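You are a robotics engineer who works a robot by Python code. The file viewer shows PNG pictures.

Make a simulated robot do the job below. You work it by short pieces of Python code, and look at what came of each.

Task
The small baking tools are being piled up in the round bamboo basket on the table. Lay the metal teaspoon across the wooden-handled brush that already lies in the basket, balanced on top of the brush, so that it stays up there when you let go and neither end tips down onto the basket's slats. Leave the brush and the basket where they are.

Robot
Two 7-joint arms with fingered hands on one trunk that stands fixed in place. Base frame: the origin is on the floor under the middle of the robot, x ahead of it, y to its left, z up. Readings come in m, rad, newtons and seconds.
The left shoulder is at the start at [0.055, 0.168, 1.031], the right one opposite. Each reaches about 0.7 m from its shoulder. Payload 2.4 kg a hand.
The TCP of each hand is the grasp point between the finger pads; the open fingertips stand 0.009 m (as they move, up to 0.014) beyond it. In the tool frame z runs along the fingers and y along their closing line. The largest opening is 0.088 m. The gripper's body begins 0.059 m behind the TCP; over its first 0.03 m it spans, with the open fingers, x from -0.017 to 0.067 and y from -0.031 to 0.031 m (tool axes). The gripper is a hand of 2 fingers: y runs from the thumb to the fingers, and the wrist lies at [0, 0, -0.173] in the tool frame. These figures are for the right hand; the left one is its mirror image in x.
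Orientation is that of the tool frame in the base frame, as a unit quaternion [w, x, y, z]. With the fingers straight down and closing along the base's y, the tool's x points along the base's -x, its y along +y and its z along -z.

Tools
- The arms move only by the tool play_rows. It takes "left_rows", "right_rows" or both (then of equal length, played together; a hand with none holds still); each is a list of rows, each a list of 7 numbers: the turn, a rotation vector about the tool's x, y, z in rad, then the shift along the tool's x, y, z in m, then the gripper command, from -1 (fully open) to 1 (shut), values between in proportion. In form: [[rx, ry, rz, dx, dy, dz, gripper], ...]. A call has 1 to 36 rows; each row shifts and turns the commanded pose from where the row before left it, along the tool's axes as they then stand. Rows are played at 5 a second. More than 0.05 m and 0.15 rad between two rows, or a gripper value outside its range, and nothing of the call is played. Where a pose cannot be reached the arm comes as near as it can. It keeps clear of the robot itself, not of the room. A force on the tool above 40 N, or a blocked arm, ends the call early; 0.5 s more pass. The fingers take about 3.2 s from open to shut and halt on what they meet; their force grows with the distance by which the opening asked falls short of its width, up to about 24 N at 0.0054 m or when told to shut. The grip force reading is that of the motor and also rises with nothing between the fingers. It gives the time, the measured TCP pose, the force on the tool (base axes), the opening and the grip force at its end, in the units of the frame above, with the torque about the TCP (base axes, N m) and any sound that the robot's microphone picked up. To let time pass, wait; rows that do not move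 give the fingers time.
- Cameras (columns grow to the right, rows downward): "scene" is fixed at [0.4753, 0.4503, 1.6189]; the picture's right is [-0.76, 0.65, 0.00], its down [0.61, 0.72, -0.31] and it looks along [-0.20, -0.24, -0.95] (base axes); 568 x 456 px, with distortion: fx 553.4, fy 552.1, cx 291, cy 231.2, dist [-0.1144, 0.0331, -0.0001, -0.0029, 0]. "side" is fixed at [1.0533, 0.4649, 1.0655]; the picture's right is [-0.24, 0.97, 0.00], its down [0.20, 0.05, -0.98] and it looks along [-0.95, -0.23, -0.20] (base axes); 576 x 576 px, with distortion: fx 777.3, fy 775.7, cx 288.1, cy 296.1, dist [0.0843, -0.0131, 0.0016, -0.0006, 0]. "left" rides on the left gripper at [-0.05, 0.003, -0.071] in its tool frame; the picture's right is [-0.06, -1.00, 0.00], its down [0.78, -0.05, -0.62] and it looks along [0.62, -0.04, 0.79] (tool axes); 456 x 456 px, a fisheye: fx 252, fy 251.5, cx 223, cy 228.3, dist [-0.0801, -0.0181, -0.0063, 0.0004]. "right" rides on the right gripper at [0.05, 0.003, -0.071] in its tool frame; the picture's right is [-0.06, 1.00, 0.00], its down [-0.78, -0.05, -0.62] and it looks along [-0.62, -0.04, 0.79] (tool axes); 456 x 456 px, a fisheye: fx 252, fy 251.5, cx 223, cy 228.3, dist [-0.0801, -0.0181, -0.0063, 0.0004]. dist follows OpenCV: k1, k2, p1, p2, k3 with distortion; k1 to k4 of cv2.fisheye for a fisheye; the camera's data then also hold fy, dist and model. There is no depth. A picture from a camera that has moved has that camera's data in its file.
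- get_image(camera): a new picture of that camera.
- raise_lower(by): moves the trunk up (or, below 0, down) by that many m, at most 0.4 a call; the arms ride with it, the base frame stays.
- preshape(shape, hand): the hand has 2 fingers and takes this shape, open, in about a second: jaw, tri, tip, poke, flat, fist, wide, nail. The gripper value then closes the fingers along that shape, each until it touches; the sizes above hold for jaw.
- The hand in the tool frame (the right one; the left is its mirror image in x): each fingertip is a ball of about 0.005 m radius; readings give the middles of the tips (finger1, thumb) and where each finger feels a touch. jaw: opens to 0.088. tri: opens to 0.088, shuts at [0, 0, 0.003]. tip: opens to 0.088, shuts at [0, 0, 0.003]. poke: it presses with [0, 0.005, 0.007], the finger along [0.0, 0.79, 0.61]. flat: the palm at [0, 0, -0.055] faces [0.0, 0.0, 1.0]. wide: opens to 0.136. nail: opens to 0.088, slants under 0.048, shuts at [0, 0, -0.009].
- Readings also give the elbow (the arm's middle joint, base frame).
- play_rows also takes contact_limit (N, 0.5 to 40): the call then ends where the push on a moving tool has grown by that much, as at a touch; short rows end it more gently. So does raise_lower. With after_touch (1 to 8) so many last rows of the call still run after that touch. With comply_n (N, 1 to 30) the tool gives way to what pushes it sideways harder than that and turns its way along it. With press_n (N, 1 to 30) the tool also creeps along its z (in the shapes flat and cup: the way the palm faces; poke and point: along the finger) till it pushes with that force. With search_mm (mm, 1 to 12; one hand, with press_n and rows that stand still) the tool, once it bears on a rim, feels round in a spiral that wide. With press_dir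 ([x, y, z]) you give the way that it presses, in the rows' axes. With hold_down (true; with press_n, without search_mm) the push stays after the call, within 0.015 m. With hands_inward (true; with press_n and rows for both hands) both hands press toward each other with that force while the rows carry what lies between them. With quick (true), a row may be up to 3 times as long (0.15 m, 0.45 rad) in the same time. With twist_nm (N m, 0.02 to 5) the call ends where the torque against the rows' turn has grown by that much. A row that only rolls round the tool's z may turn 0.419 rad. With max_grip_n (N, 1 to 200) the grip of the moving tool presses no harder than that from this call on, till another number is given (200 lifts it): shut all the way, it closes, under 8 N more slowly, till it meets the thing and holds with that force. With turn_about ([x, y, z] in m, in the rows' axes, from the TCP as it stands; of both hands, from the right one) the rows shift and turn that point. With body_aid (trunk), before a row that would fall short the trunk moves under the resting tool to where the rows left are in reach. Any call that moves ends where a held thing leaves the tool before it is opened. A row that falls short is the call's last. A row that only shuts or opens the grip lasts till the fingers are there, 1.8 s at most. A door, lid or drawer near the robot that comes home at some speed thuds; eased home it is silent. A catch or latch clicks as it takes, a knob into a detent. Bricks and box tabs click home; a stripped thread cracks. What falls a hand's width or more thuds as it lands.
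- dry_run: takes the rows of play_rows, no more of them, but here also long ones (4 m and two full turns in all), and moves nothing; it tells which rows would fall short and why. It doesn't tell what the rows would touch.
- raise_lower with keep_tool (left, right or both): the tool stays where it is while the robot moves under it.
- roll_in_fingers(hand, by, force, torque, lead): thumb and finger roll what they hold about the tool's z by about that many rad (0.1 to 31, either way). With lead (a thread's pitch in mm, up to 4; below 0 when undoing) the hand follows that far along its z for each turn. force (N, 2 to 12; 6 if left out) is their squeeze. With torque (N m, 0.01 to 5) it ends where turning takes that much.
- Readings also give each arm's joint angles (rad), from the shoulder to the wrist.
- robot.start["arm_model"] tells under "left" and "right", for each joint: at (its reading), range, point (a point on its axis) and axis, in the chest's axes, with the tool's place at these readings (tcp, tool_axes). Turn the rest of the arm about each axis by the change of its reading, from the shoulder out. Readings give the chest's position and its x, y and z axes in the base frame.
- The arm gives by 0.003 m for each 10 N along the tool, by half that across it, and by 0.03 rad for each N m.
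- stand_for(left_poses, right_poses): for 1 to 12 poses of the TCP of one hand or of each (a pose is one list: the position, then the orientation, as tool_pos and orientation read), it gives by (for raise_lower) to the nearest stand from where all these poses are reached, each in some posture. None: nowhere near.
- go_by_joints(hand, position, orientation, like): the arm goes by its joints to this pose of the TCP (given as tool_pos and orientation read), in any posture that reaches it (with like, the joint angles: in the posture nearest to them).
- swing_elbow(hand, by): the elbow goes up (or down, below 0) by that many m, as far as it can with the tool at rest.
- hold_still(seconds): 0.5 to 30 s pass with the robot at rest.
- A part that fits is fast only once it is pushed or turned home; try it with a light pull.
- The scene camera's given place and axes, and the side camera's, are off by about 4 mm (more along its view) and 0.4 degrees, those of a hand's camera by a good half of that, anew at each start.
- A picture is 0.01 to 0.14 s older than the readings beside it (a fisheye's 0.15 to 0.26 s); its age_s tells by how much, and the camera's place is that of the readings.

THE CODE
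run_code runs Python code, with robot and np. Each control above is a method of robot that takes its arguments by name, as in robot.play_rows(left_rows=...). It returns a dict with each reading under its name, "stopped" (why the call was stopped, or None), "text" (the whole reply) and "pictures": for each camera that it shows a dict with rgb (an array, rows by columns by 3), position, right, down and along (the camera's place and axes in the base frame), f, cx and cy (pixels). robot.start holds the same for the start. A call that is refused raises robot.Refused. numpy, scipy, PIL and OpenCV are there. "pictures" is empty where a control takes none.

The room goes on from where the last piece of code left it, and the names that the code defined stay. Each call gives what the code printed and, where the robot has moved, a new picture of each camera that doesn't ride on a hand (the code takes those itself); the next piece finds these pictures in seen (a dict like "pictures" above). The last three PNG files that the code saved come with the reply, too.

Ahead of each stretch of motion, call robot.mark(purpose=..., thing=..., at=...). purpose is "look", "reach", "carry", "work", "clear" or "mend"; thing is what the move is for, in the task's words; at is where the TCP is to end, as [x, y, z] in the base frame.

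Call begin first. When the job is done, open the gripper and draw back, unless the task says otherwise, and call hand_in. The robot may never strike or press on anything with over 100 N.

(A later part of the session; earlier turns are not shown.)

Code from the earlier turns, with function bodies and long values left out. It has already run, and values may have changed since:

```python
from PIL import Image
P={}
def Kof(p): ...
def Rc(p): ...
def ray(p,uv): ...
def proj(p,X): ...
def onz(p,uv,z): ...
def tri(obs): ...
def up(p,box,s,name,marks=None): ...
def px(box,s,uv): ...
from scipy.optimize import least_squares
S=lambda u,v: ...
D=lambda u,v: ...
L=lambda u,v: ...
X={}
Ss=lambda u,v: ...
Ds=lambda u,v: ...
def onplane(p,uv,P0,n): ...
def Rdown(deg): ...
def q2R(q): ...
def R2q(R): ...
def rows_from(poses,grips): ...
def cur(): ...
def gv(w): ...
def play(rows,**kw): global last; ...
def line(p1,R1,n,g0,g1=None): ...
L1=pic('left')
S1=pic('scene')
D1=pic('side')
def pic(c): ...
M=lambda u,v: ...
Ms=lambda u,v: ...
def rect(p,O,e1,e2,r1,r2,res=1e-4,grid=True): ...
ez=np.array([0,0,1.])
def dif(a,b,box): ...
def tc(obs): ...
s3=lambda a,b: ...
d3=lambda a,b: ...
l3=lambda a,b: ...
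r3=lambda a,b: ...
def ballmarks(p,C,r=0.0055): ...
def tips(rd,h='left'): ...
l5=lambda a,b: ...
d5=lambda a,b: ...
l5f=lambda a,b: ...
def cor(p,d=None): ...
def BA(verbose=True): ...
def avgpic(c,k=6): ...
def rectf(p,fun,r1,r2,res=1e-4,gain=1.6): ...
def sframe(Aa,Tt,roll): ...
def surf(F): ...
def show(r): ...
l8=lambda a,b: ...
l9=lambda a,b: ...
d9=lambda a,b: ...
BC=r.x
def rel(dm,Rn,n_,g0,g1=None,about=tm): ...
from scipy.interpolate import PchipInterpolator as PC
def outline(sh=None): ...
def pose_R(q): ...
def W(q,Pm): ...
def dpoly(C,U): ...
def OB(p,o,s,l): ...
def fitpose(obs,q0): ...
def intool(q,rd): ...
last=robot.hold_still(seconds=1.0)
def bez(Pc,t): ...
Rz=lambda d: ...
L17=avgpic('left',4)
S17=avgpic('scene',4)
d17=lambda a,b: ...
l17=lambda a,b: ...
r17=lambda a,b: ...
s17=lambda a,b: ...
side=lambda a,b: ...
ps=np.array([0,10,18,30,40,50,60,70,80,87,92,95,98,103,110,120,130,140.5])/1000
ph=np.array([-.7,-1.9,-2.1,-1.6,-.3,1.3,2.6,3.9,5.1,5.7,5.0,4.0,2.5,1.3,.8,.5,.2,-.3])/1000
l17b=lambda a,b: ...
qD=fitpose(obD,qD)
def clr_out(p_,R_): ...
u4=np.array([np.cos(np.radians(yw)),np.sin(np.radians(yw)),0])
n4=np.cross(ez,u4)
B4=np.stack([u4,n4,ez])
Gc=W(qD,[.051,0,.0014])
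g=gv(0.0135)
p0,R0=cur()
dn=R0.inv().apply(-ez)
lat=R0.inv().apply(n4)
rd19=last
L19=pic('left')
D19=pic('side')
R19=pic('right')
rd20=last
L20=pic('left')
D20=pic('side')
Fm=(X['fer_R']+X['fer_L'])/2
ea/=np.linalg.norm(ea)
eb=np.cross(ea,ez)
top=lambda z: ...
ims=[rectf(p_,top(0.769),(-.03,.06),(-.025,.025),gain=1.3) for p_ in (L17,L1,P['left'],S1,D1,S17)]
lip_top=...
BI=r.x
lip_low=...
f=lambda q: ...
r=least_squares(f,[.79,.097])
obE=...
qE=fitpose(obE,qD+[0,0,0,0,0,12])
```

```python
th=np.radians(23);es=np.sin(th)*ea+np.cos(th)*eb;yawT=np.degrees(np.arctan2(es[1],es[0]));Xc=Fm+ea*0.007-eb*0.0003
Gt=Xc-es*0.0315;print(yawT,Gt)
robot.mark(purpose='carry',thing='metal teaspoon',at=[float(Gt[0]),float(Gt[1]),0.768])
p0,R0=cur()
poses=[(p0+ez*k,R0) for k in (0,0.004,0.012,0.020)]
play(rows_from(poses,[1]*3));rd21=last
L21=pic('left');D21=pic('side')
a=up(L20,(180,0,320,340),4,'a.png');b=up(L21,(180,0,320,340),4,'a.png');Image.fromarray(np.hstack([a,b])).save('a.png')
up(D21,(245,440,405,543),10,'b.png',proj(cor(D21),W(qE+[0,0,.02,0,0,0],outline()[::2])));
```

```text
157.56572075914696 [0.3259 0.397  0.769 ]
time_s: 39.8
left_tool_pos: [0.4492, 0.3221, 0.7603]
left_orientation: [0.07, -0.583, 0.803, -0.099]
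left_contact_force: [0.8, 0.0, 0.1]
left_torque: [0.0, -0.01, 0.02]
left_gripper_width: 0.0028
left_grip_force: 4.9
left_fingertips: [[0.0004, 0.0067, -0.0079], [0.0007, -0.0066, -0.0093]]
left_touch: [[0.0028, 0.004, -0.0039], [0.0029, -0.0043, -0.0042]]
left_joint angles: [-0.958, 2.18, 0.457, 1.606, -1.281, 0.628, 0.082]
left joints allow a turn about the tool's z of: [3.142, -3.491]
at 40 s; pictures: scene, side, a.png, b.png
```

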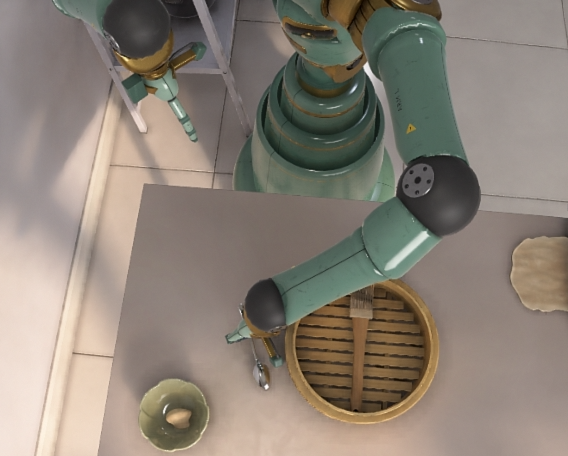

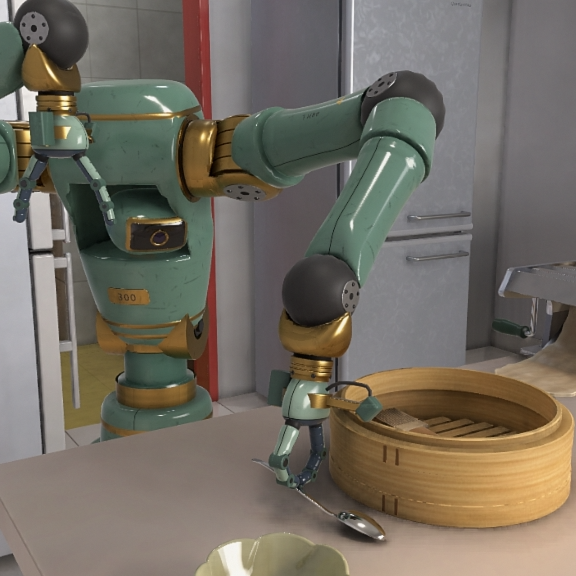

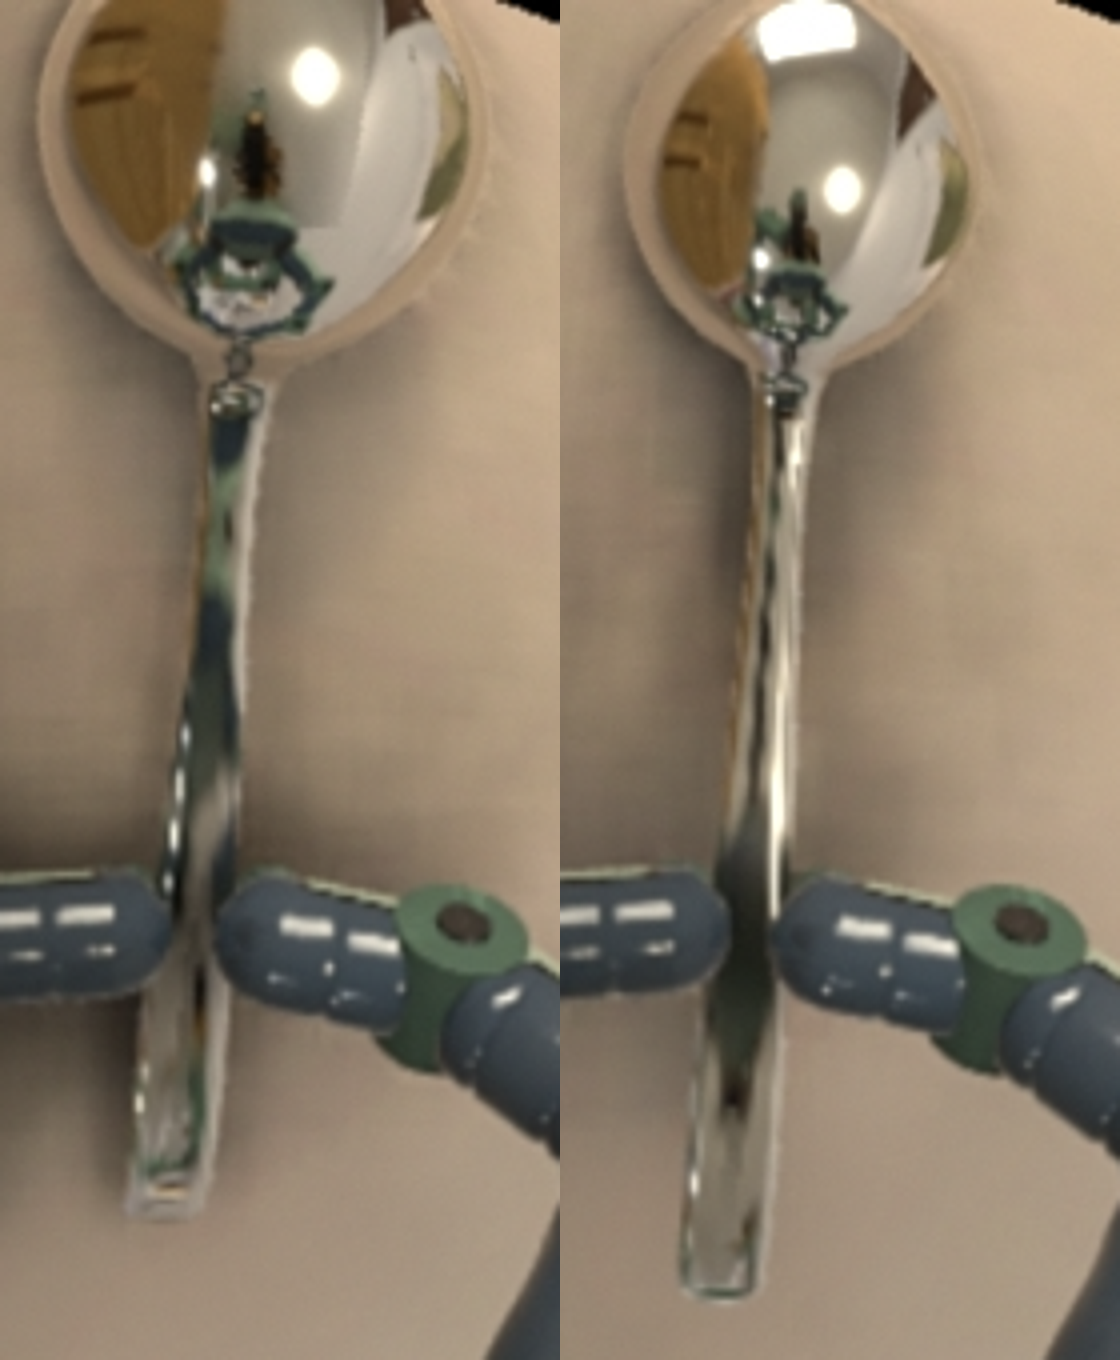

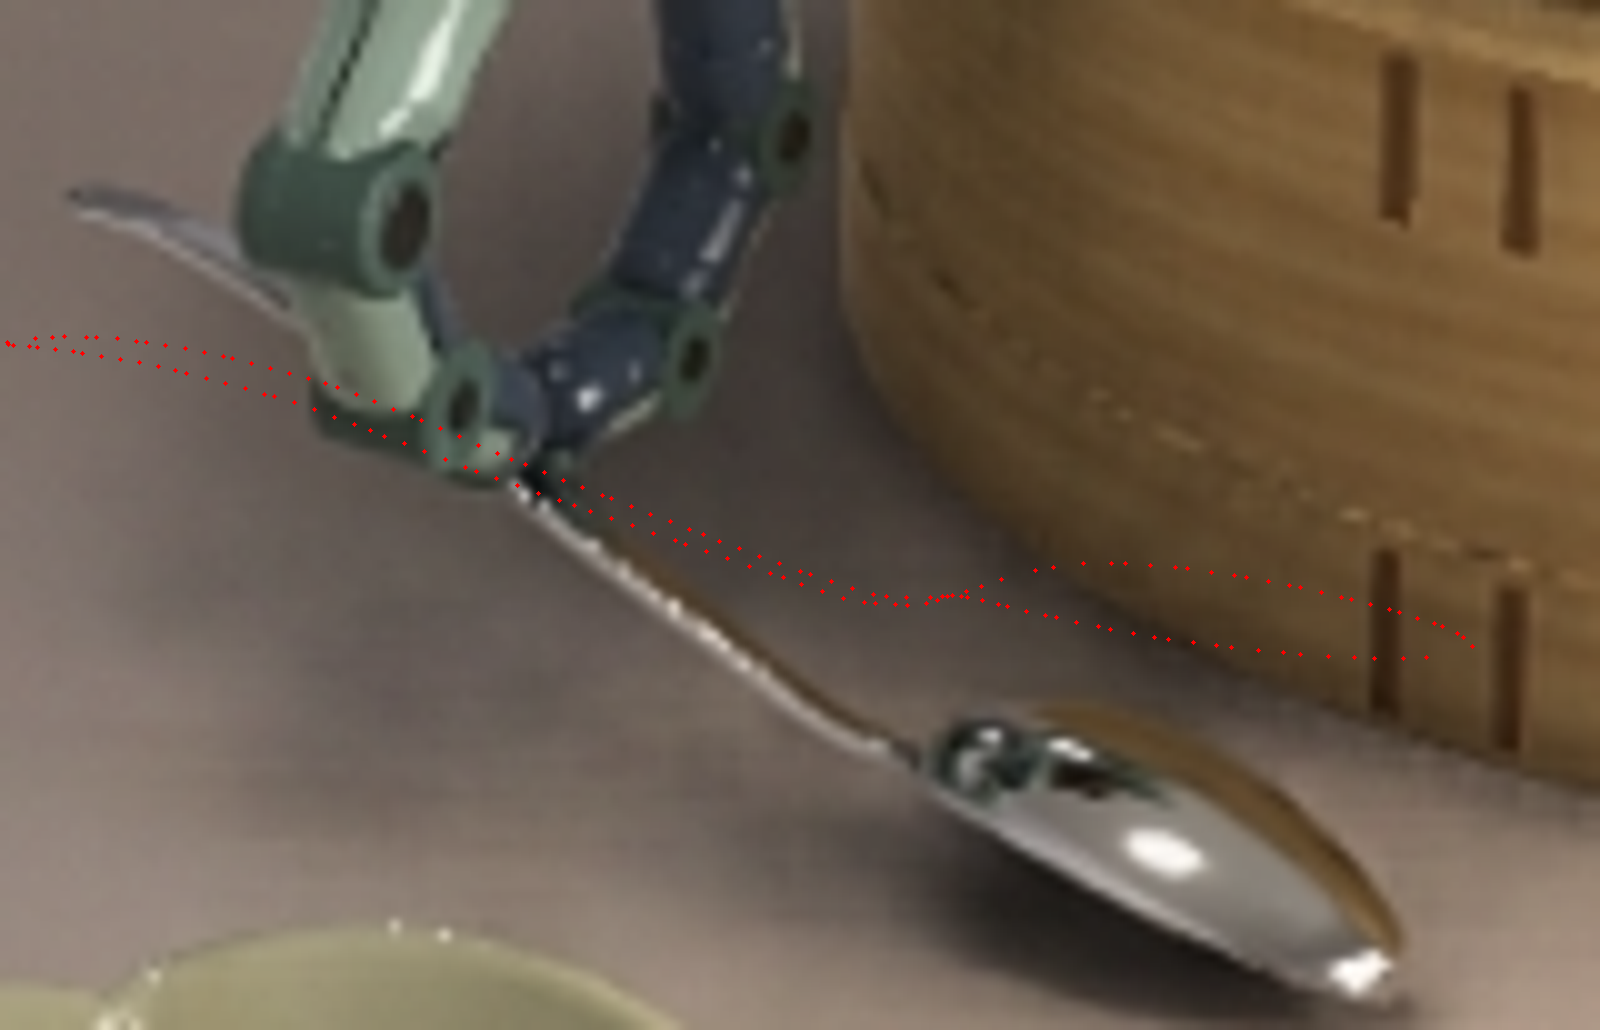

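```python
obF=[OB(L21,(180-140,0),4,[(690,5),(645,75),(623,170),(640,255),(700,335),(750,375),(753,460),(745,600),(730,760),(718,860),(703,1010),(688,1140),(680,1260),(690,1297),(725,1303),(760,1292),(772,1200),(785,1020),(795,860),(800,700),(803,560),(812,440),(835,378),(900,345),(960,270),(985,180),(965,80),(915,5)]),
OB(D21,(245,440),10,[(62,195),(110,222),(200,265),(280,308),(110,182),(200,215),(600,552),(700,632),(800,714),(870,755),(950,800),(1050,865),(1180,935),(1300,988),(1370,995),(1405,955)])]
qF=fitpose(obF,qE+[0,0,.035,0,-18,0]);intool(qF,rd21)
Q=W(qF,outline());print(Q[:,2].min(),W(qF,[.049,0,.0012]))
p0,R0=cur();print(R0.inv().apply(W(qF,[.049,0,.0012])-p0))
up(D21,(245,440,405,550),10,'b.png',proj(cor(D21),W(qF,outline()[::2])));
```

```text
pose [  0.4298   0.2762   0.7736  68.6119 -12.7052 165.8286] rms 1.88
in tool: end [ 0.0497  0.0009 -0.0137] yaw,pitch,roll [  -0.1603  -12.9587 -179.8827]
0.7418147765362867 [0.4474 0.3203 0.7617]
[ 0.0022  0.0008 -0.0016]
at 40 s; pictures: b.png
```

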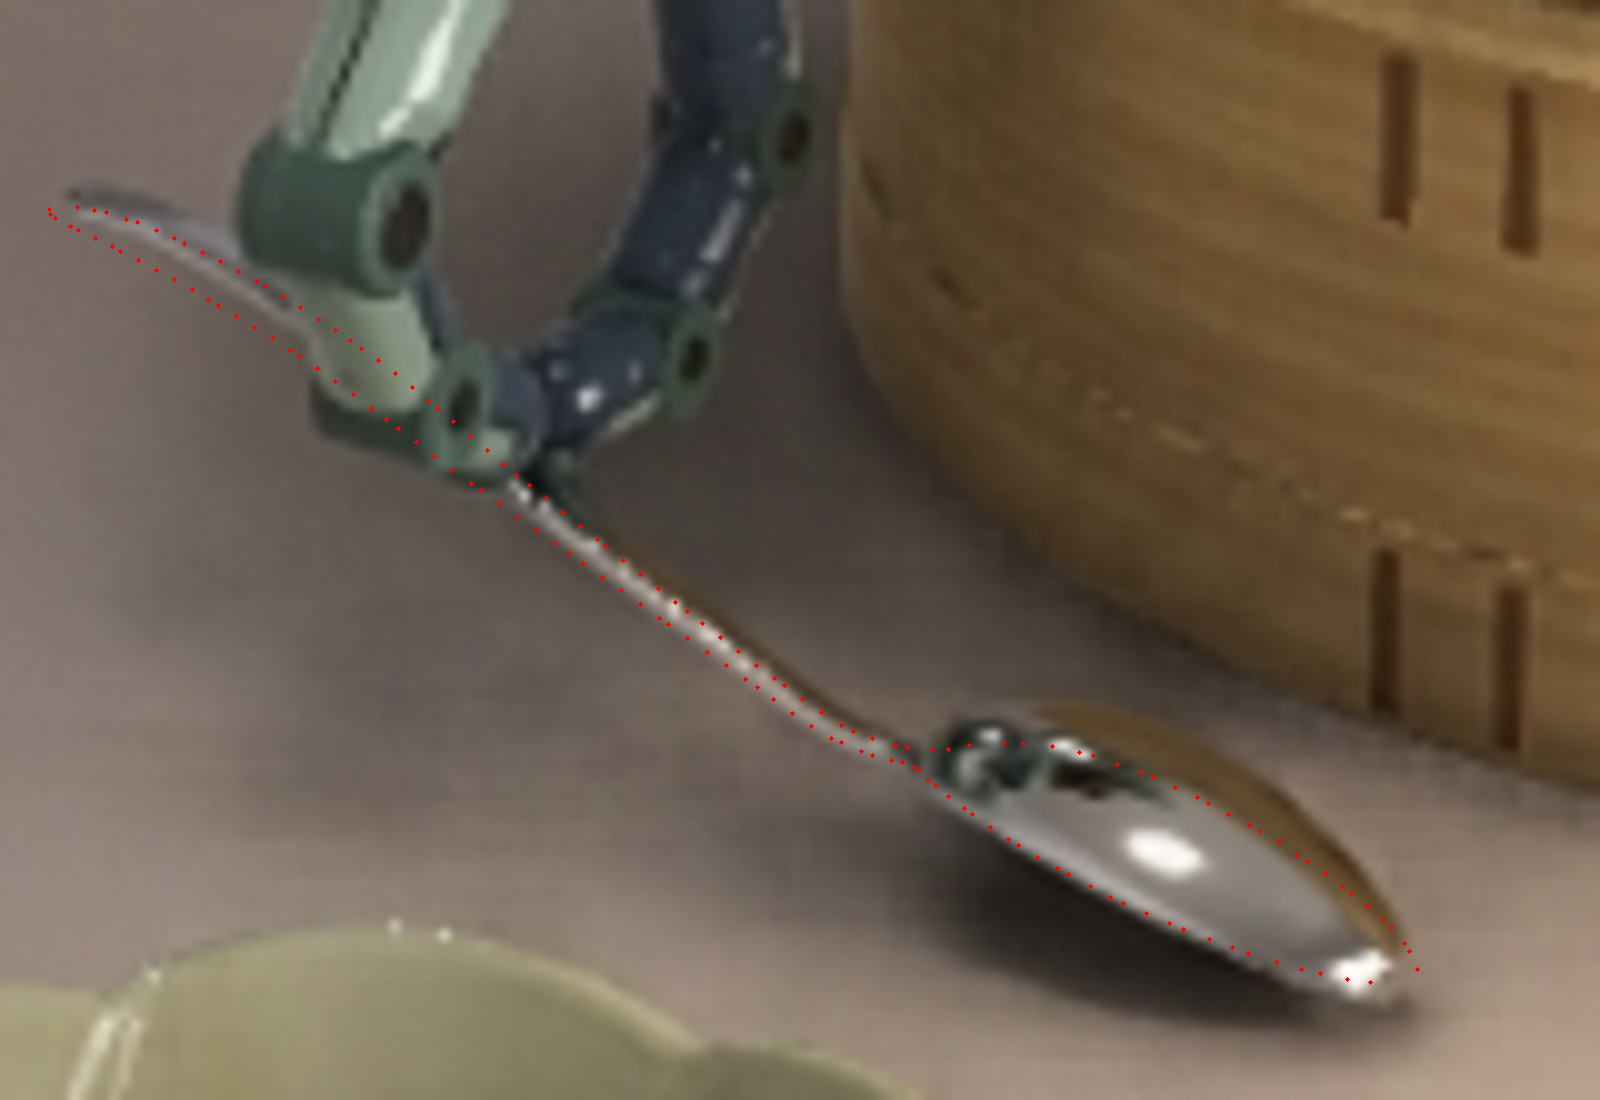

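```python
robot.mark(purpose='mend',thing='metal teaspoon',at=[0.443,0.311,0.737])
Rv=Rdown(180+71.0)
rows=rel(-ez*0.0198-u4*0.002,Rv,6,1,about=np.array([.003,0,-.004]))+[[0,0,0,0,0,0,1]]
t_=robot.dry_run(left_rows=rows)['text'];print(t_)
play(rows,contact_limit=3);rd22=last
L22=pic('left');D22=pic('side')
a=up(L20,(180,0,320,340),4,'a.png');b=up(L22,(180,0,320,340),4,'a.png');Image.fromarray(np.hstack([a,b])).save('a.png')
up(D22,(240,440,405,543),10,'b.png');
```

```text
every row is in reach
left fingertips at the last pose, as now bent (base frame): [[0.44, 0.324, 0.747], [0.453, 0.32, 0.748]]
time_s: 41.4
left_tool_pos: [0.4468, 0.3224, 0.7383]
left_orientation: [0.001, -0.582, 0.813, -0.001]
left_contact_force: [0.5, 0.0, -0.2]
left_torque: [-0.02, 0.0, -0.03]
left_gripper_width: 0.0028
left_grip_force: 4.5
left_fingertips: [[0.0004, 0.0067, -0.0079], [0.0007, -0.0066, -0.0093]]
left_touch: [[0.0015, 0.005, -0.0045], [0.0025, -0.0037, -0.0041]]
left_joint angles: [-1.108, 2.335, 0.518, 1.403, -1.112, 0.841, -0.03]
left joints allow a turn about the tool's z of: [2.967, -3.142]
at 41 s; pictures: scene, side, a.png, b.png
```

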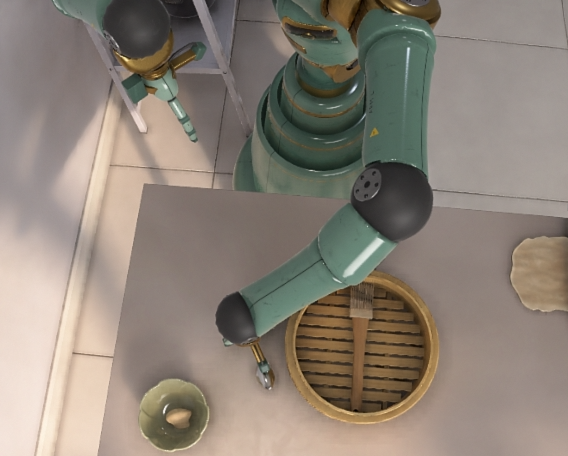

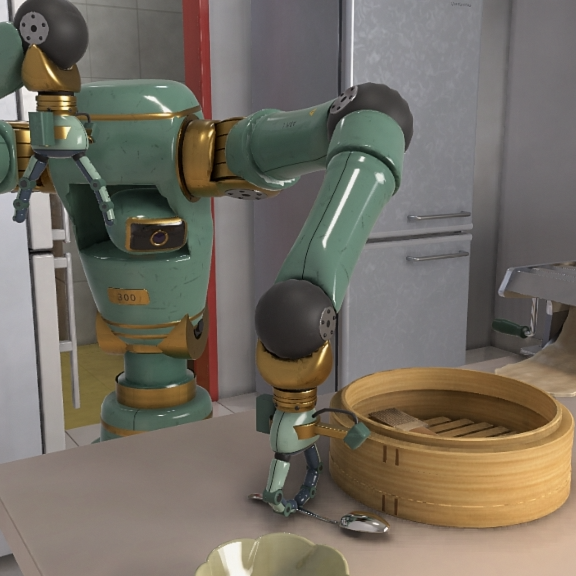

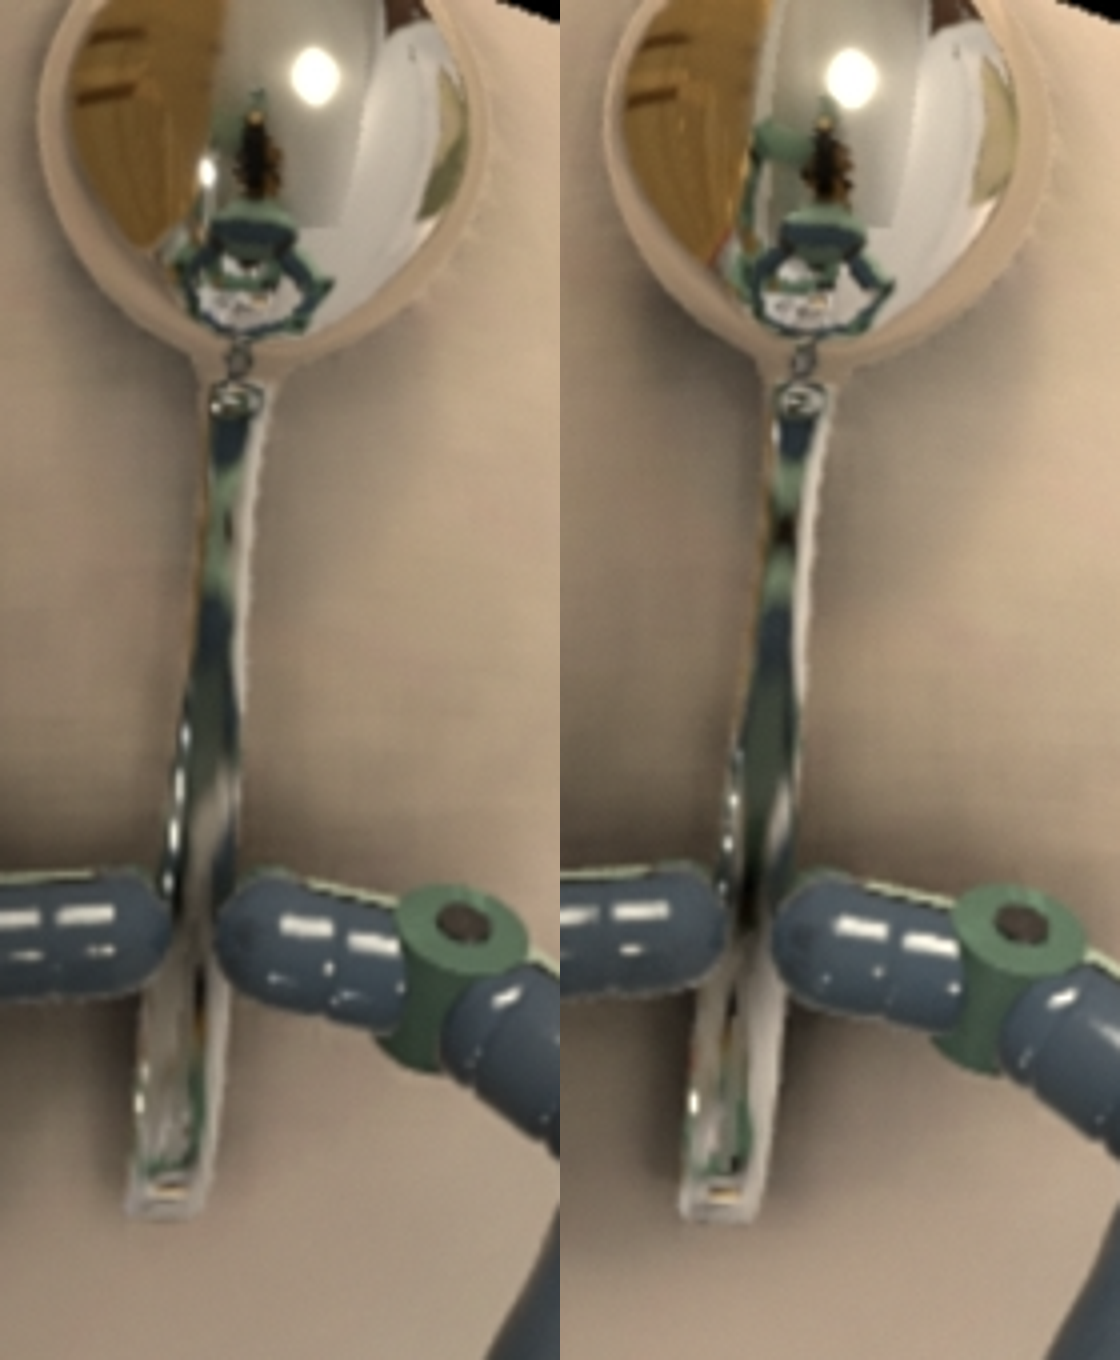

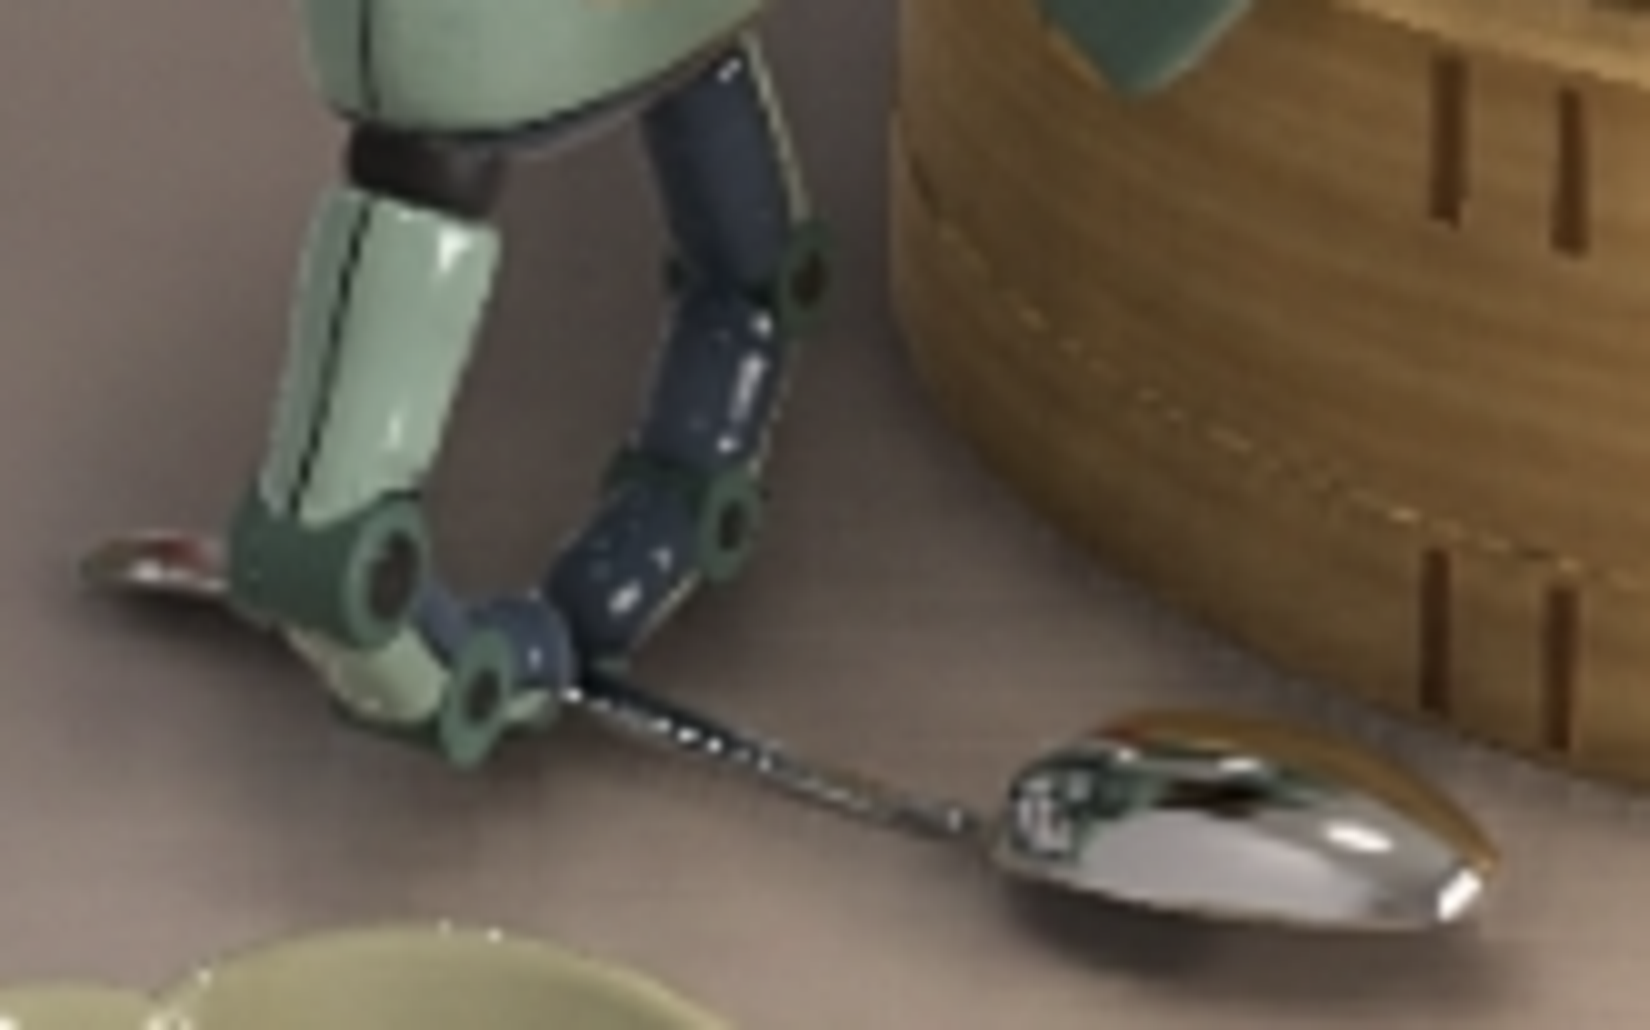

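```python
g=gv(0.0135)
play([[0,0,0,0,0,0,g],[0,0,0,0.004,0,0,g],[0,0,0,0.006,0,0.0003,g],[0,0,0,0.003,0,0.0008,g]],contact_limit=3);rd23=last
L23=pic('left');D23=pic('side')
up(L23,(60,0,396,340),4,'a.png');up(D23,(235,440,405,543),10,'b.png');
```

```text
time_s: 43.2
left_tool_pos: [0.4428, 0.312, 0.7381]
left_orientation: [0.003, -0.582, 0.813, -0.001]
left_contact_force: [0.0, 0.5, 0.0]
left_torque: [-0.03, -0.03, 0.01]
left_gripper_width: 0.012
left_grip_force: 0.0
left_fingertips: [[-0.0006, 0.0119, -0.0074], [-0.0003, -0.012, -0.0085]]
left_joint angles: [-1.089, 2.346, 0.499, 1.456, -1.134, 0.817, 0.026]
left joints allow a turn about the tool's z of: [2.967, -3.142]
at 43 s; pictures: scene, side, a.png, b.png
```

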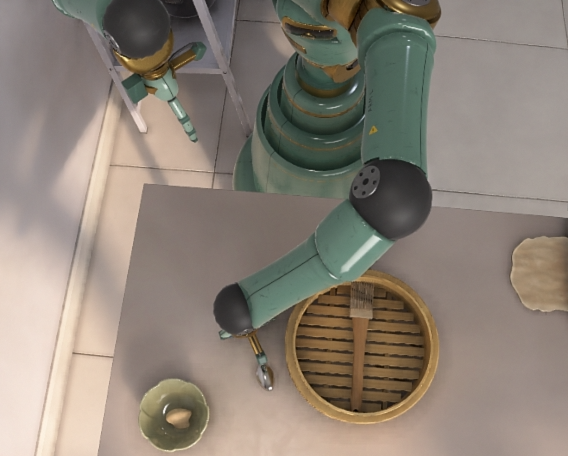

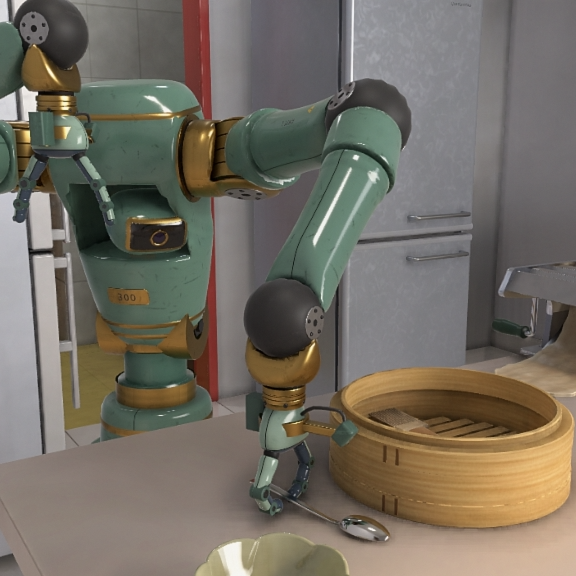

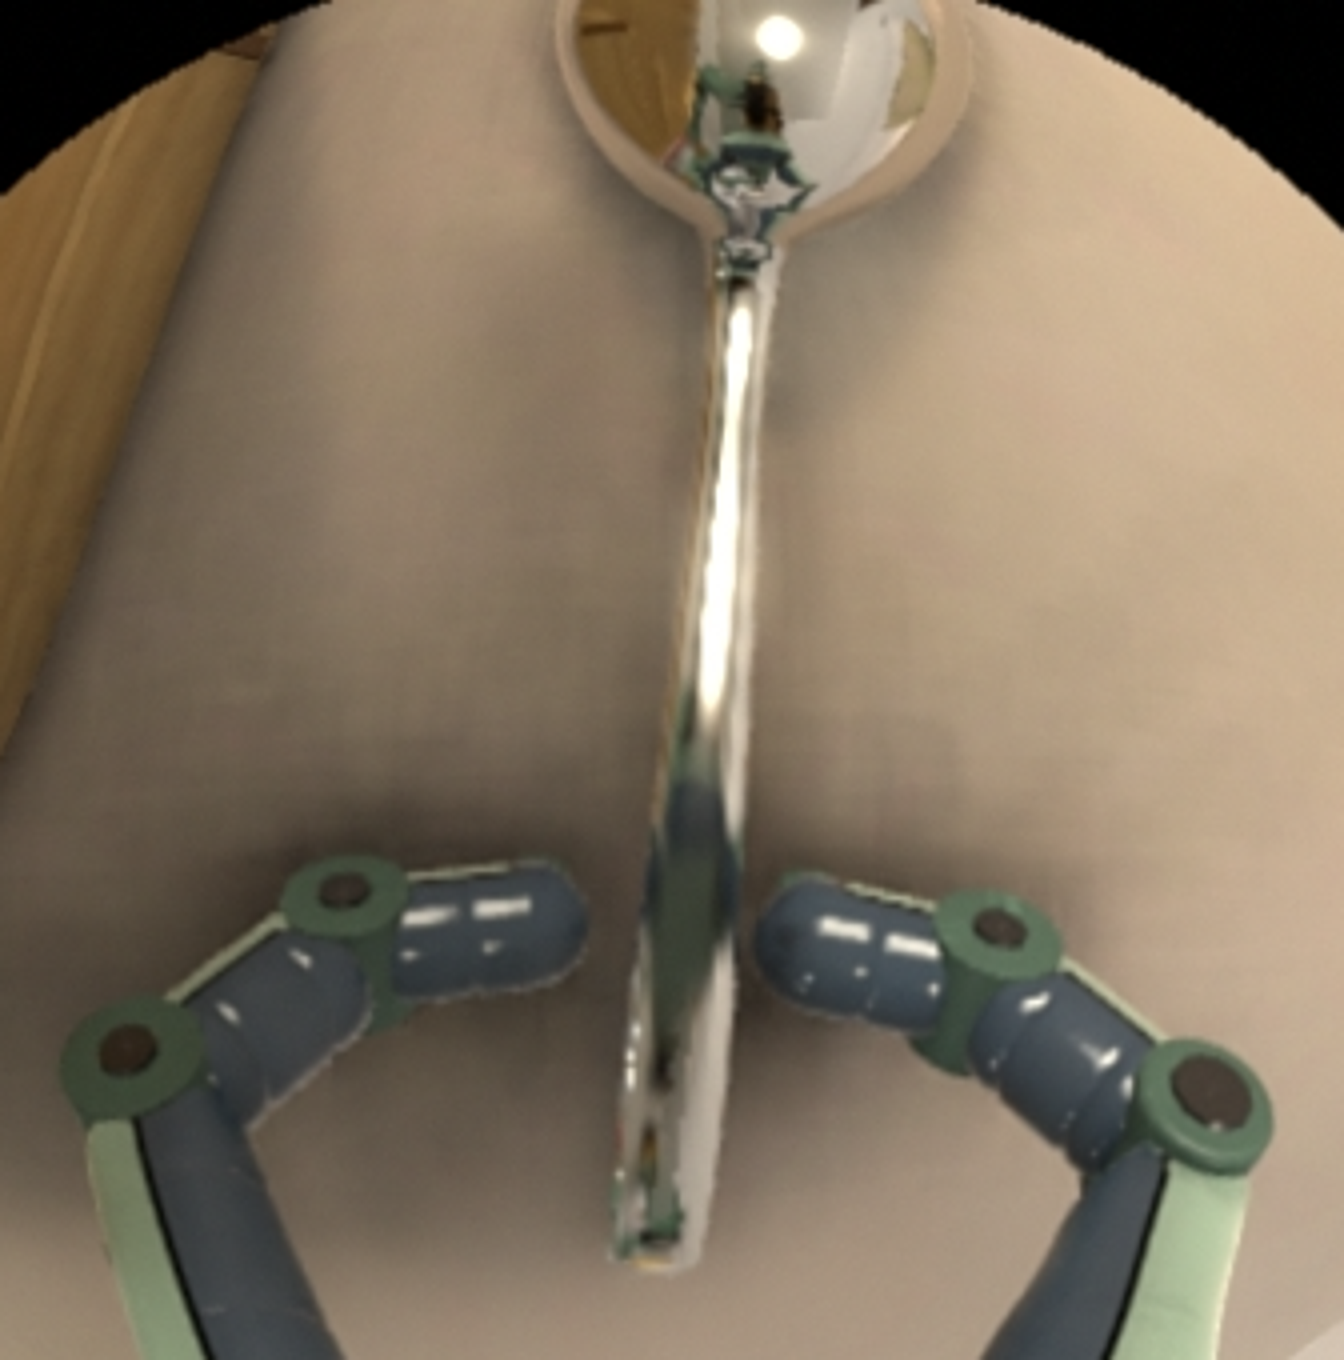

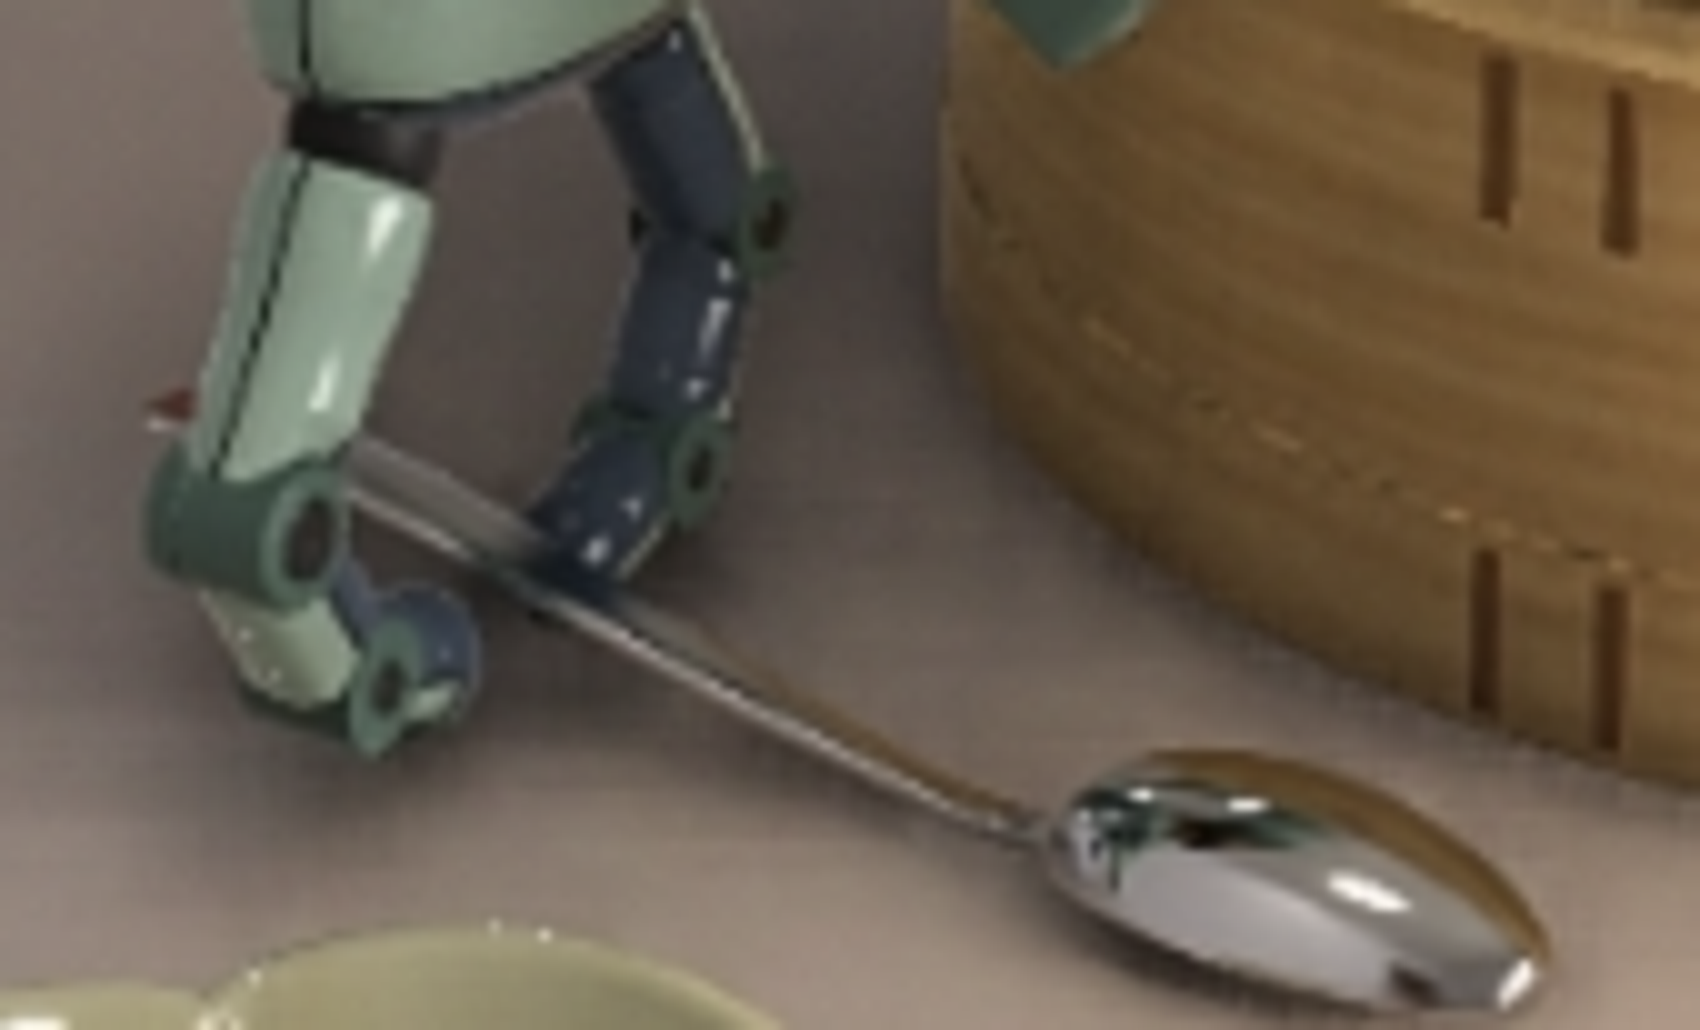

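```python
obG=[OB(L23,(60,0),4,[(556,10),(560,70),(595,150),(650,200),(703,240),(706,330),(699,450),(685,580),(665,720),(648,840),(635,960),(618,1080),(610,1200),(615,1258),(652,1271),(695,1262),(715,1180),(733,1020),(745,860),(750,700),(756,560),(763,430),(773,310),(795,243),(860,210),(930,150),(972,70),(978,15)]),
OB(D23,(235,440),10,[(138,410),(360,500),(450,552),(600,628),(700,684),(800,738),(900,792),(1000,832),(370,440),(480,500),(700,635),(850,735),(1100,900),(1200,955),(1320,1000),(1480,1015),(1550,970)])]
qG=fitpose(obG,qE+[0,0,.02,0,-9,15]);intool(qG,rd23)
for s_ in (0,40,45,50,55,60,87,140): print(s_,W(qG,[s_/1000,0,float(PC(ps,ph)(s_/1000))]))
p0,R0=cur()
for nm,a,b in (('f mid',(127,1048),(767,213)),('f dist',(344,889),(700,466)),('t dist',(998,928),(389,684)),('t mid',(1211,1091),(310,537))):
    q,e=tc([(L23,px((60,0),4,a)),(D23,px((235,440),10,b))]);print(nm,'tool',R0.inv().apply(q-p0),q,e)
print(R0.inv().apply(W(qG,[.051,0,.0014])-p0))
up(D23,(235,440,405,550),10,'b.png',proj(cor(D23),W(qG,outline()[::2])));up(L23,(60,0,396,340),4,'a.png',proj(cor(L23),W(qG,outline()[::2])));
```

```text
pose [  0.4299   0.2723   0.7564  70.7251  -6.4414 177.4697] rms 1.37
in tool: end [ 0.0417 -0.0007 -0.0184] yaw,pitch,roll [ -0.4367  -6.6566 177.7633]
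0 [0.4299 0.2724 0.7571]
40 [0.443  0.3099 0.7522]
45 [0.4446 0.3145 0.7508]
50 [0.4463 0.319  0.7495]
55 [0.4479 0.3237 0.7483]
60 [0.4496 0.3283 0.7471]
87 [0.4584 0.3532 0.741 ]
140 [0.4758 0.4037 0.741 ]
f mid tool [-0.0056  0.0355 -0.0328] [0.4108 0.3287 0.7707] [array([-0. ,  0.5]), array([0.1, 0.1])]
f dist tool [-0.0042  0.0253 -0.0124] [0.4201 0.3241 0.7503] [array([-0.2, -1.2]), array([-0.3, -0.3])]
t dist tool [-0.0039 -0.0253 -0.0129] [0.4679 0.3076 0.7512] [array([-0.1, -1. ]), array([-0.2, -0.3])]
t mid tool [-0.0045 -0.0377 -0.0314] [0.4798 0.3041 0.7697] [array([ 0. , -0.5]), array([-0.1, -0.2])]
[-0.0088 -0.0011 -0.0111]
at 43 s; pictures: b.png, a.png
```

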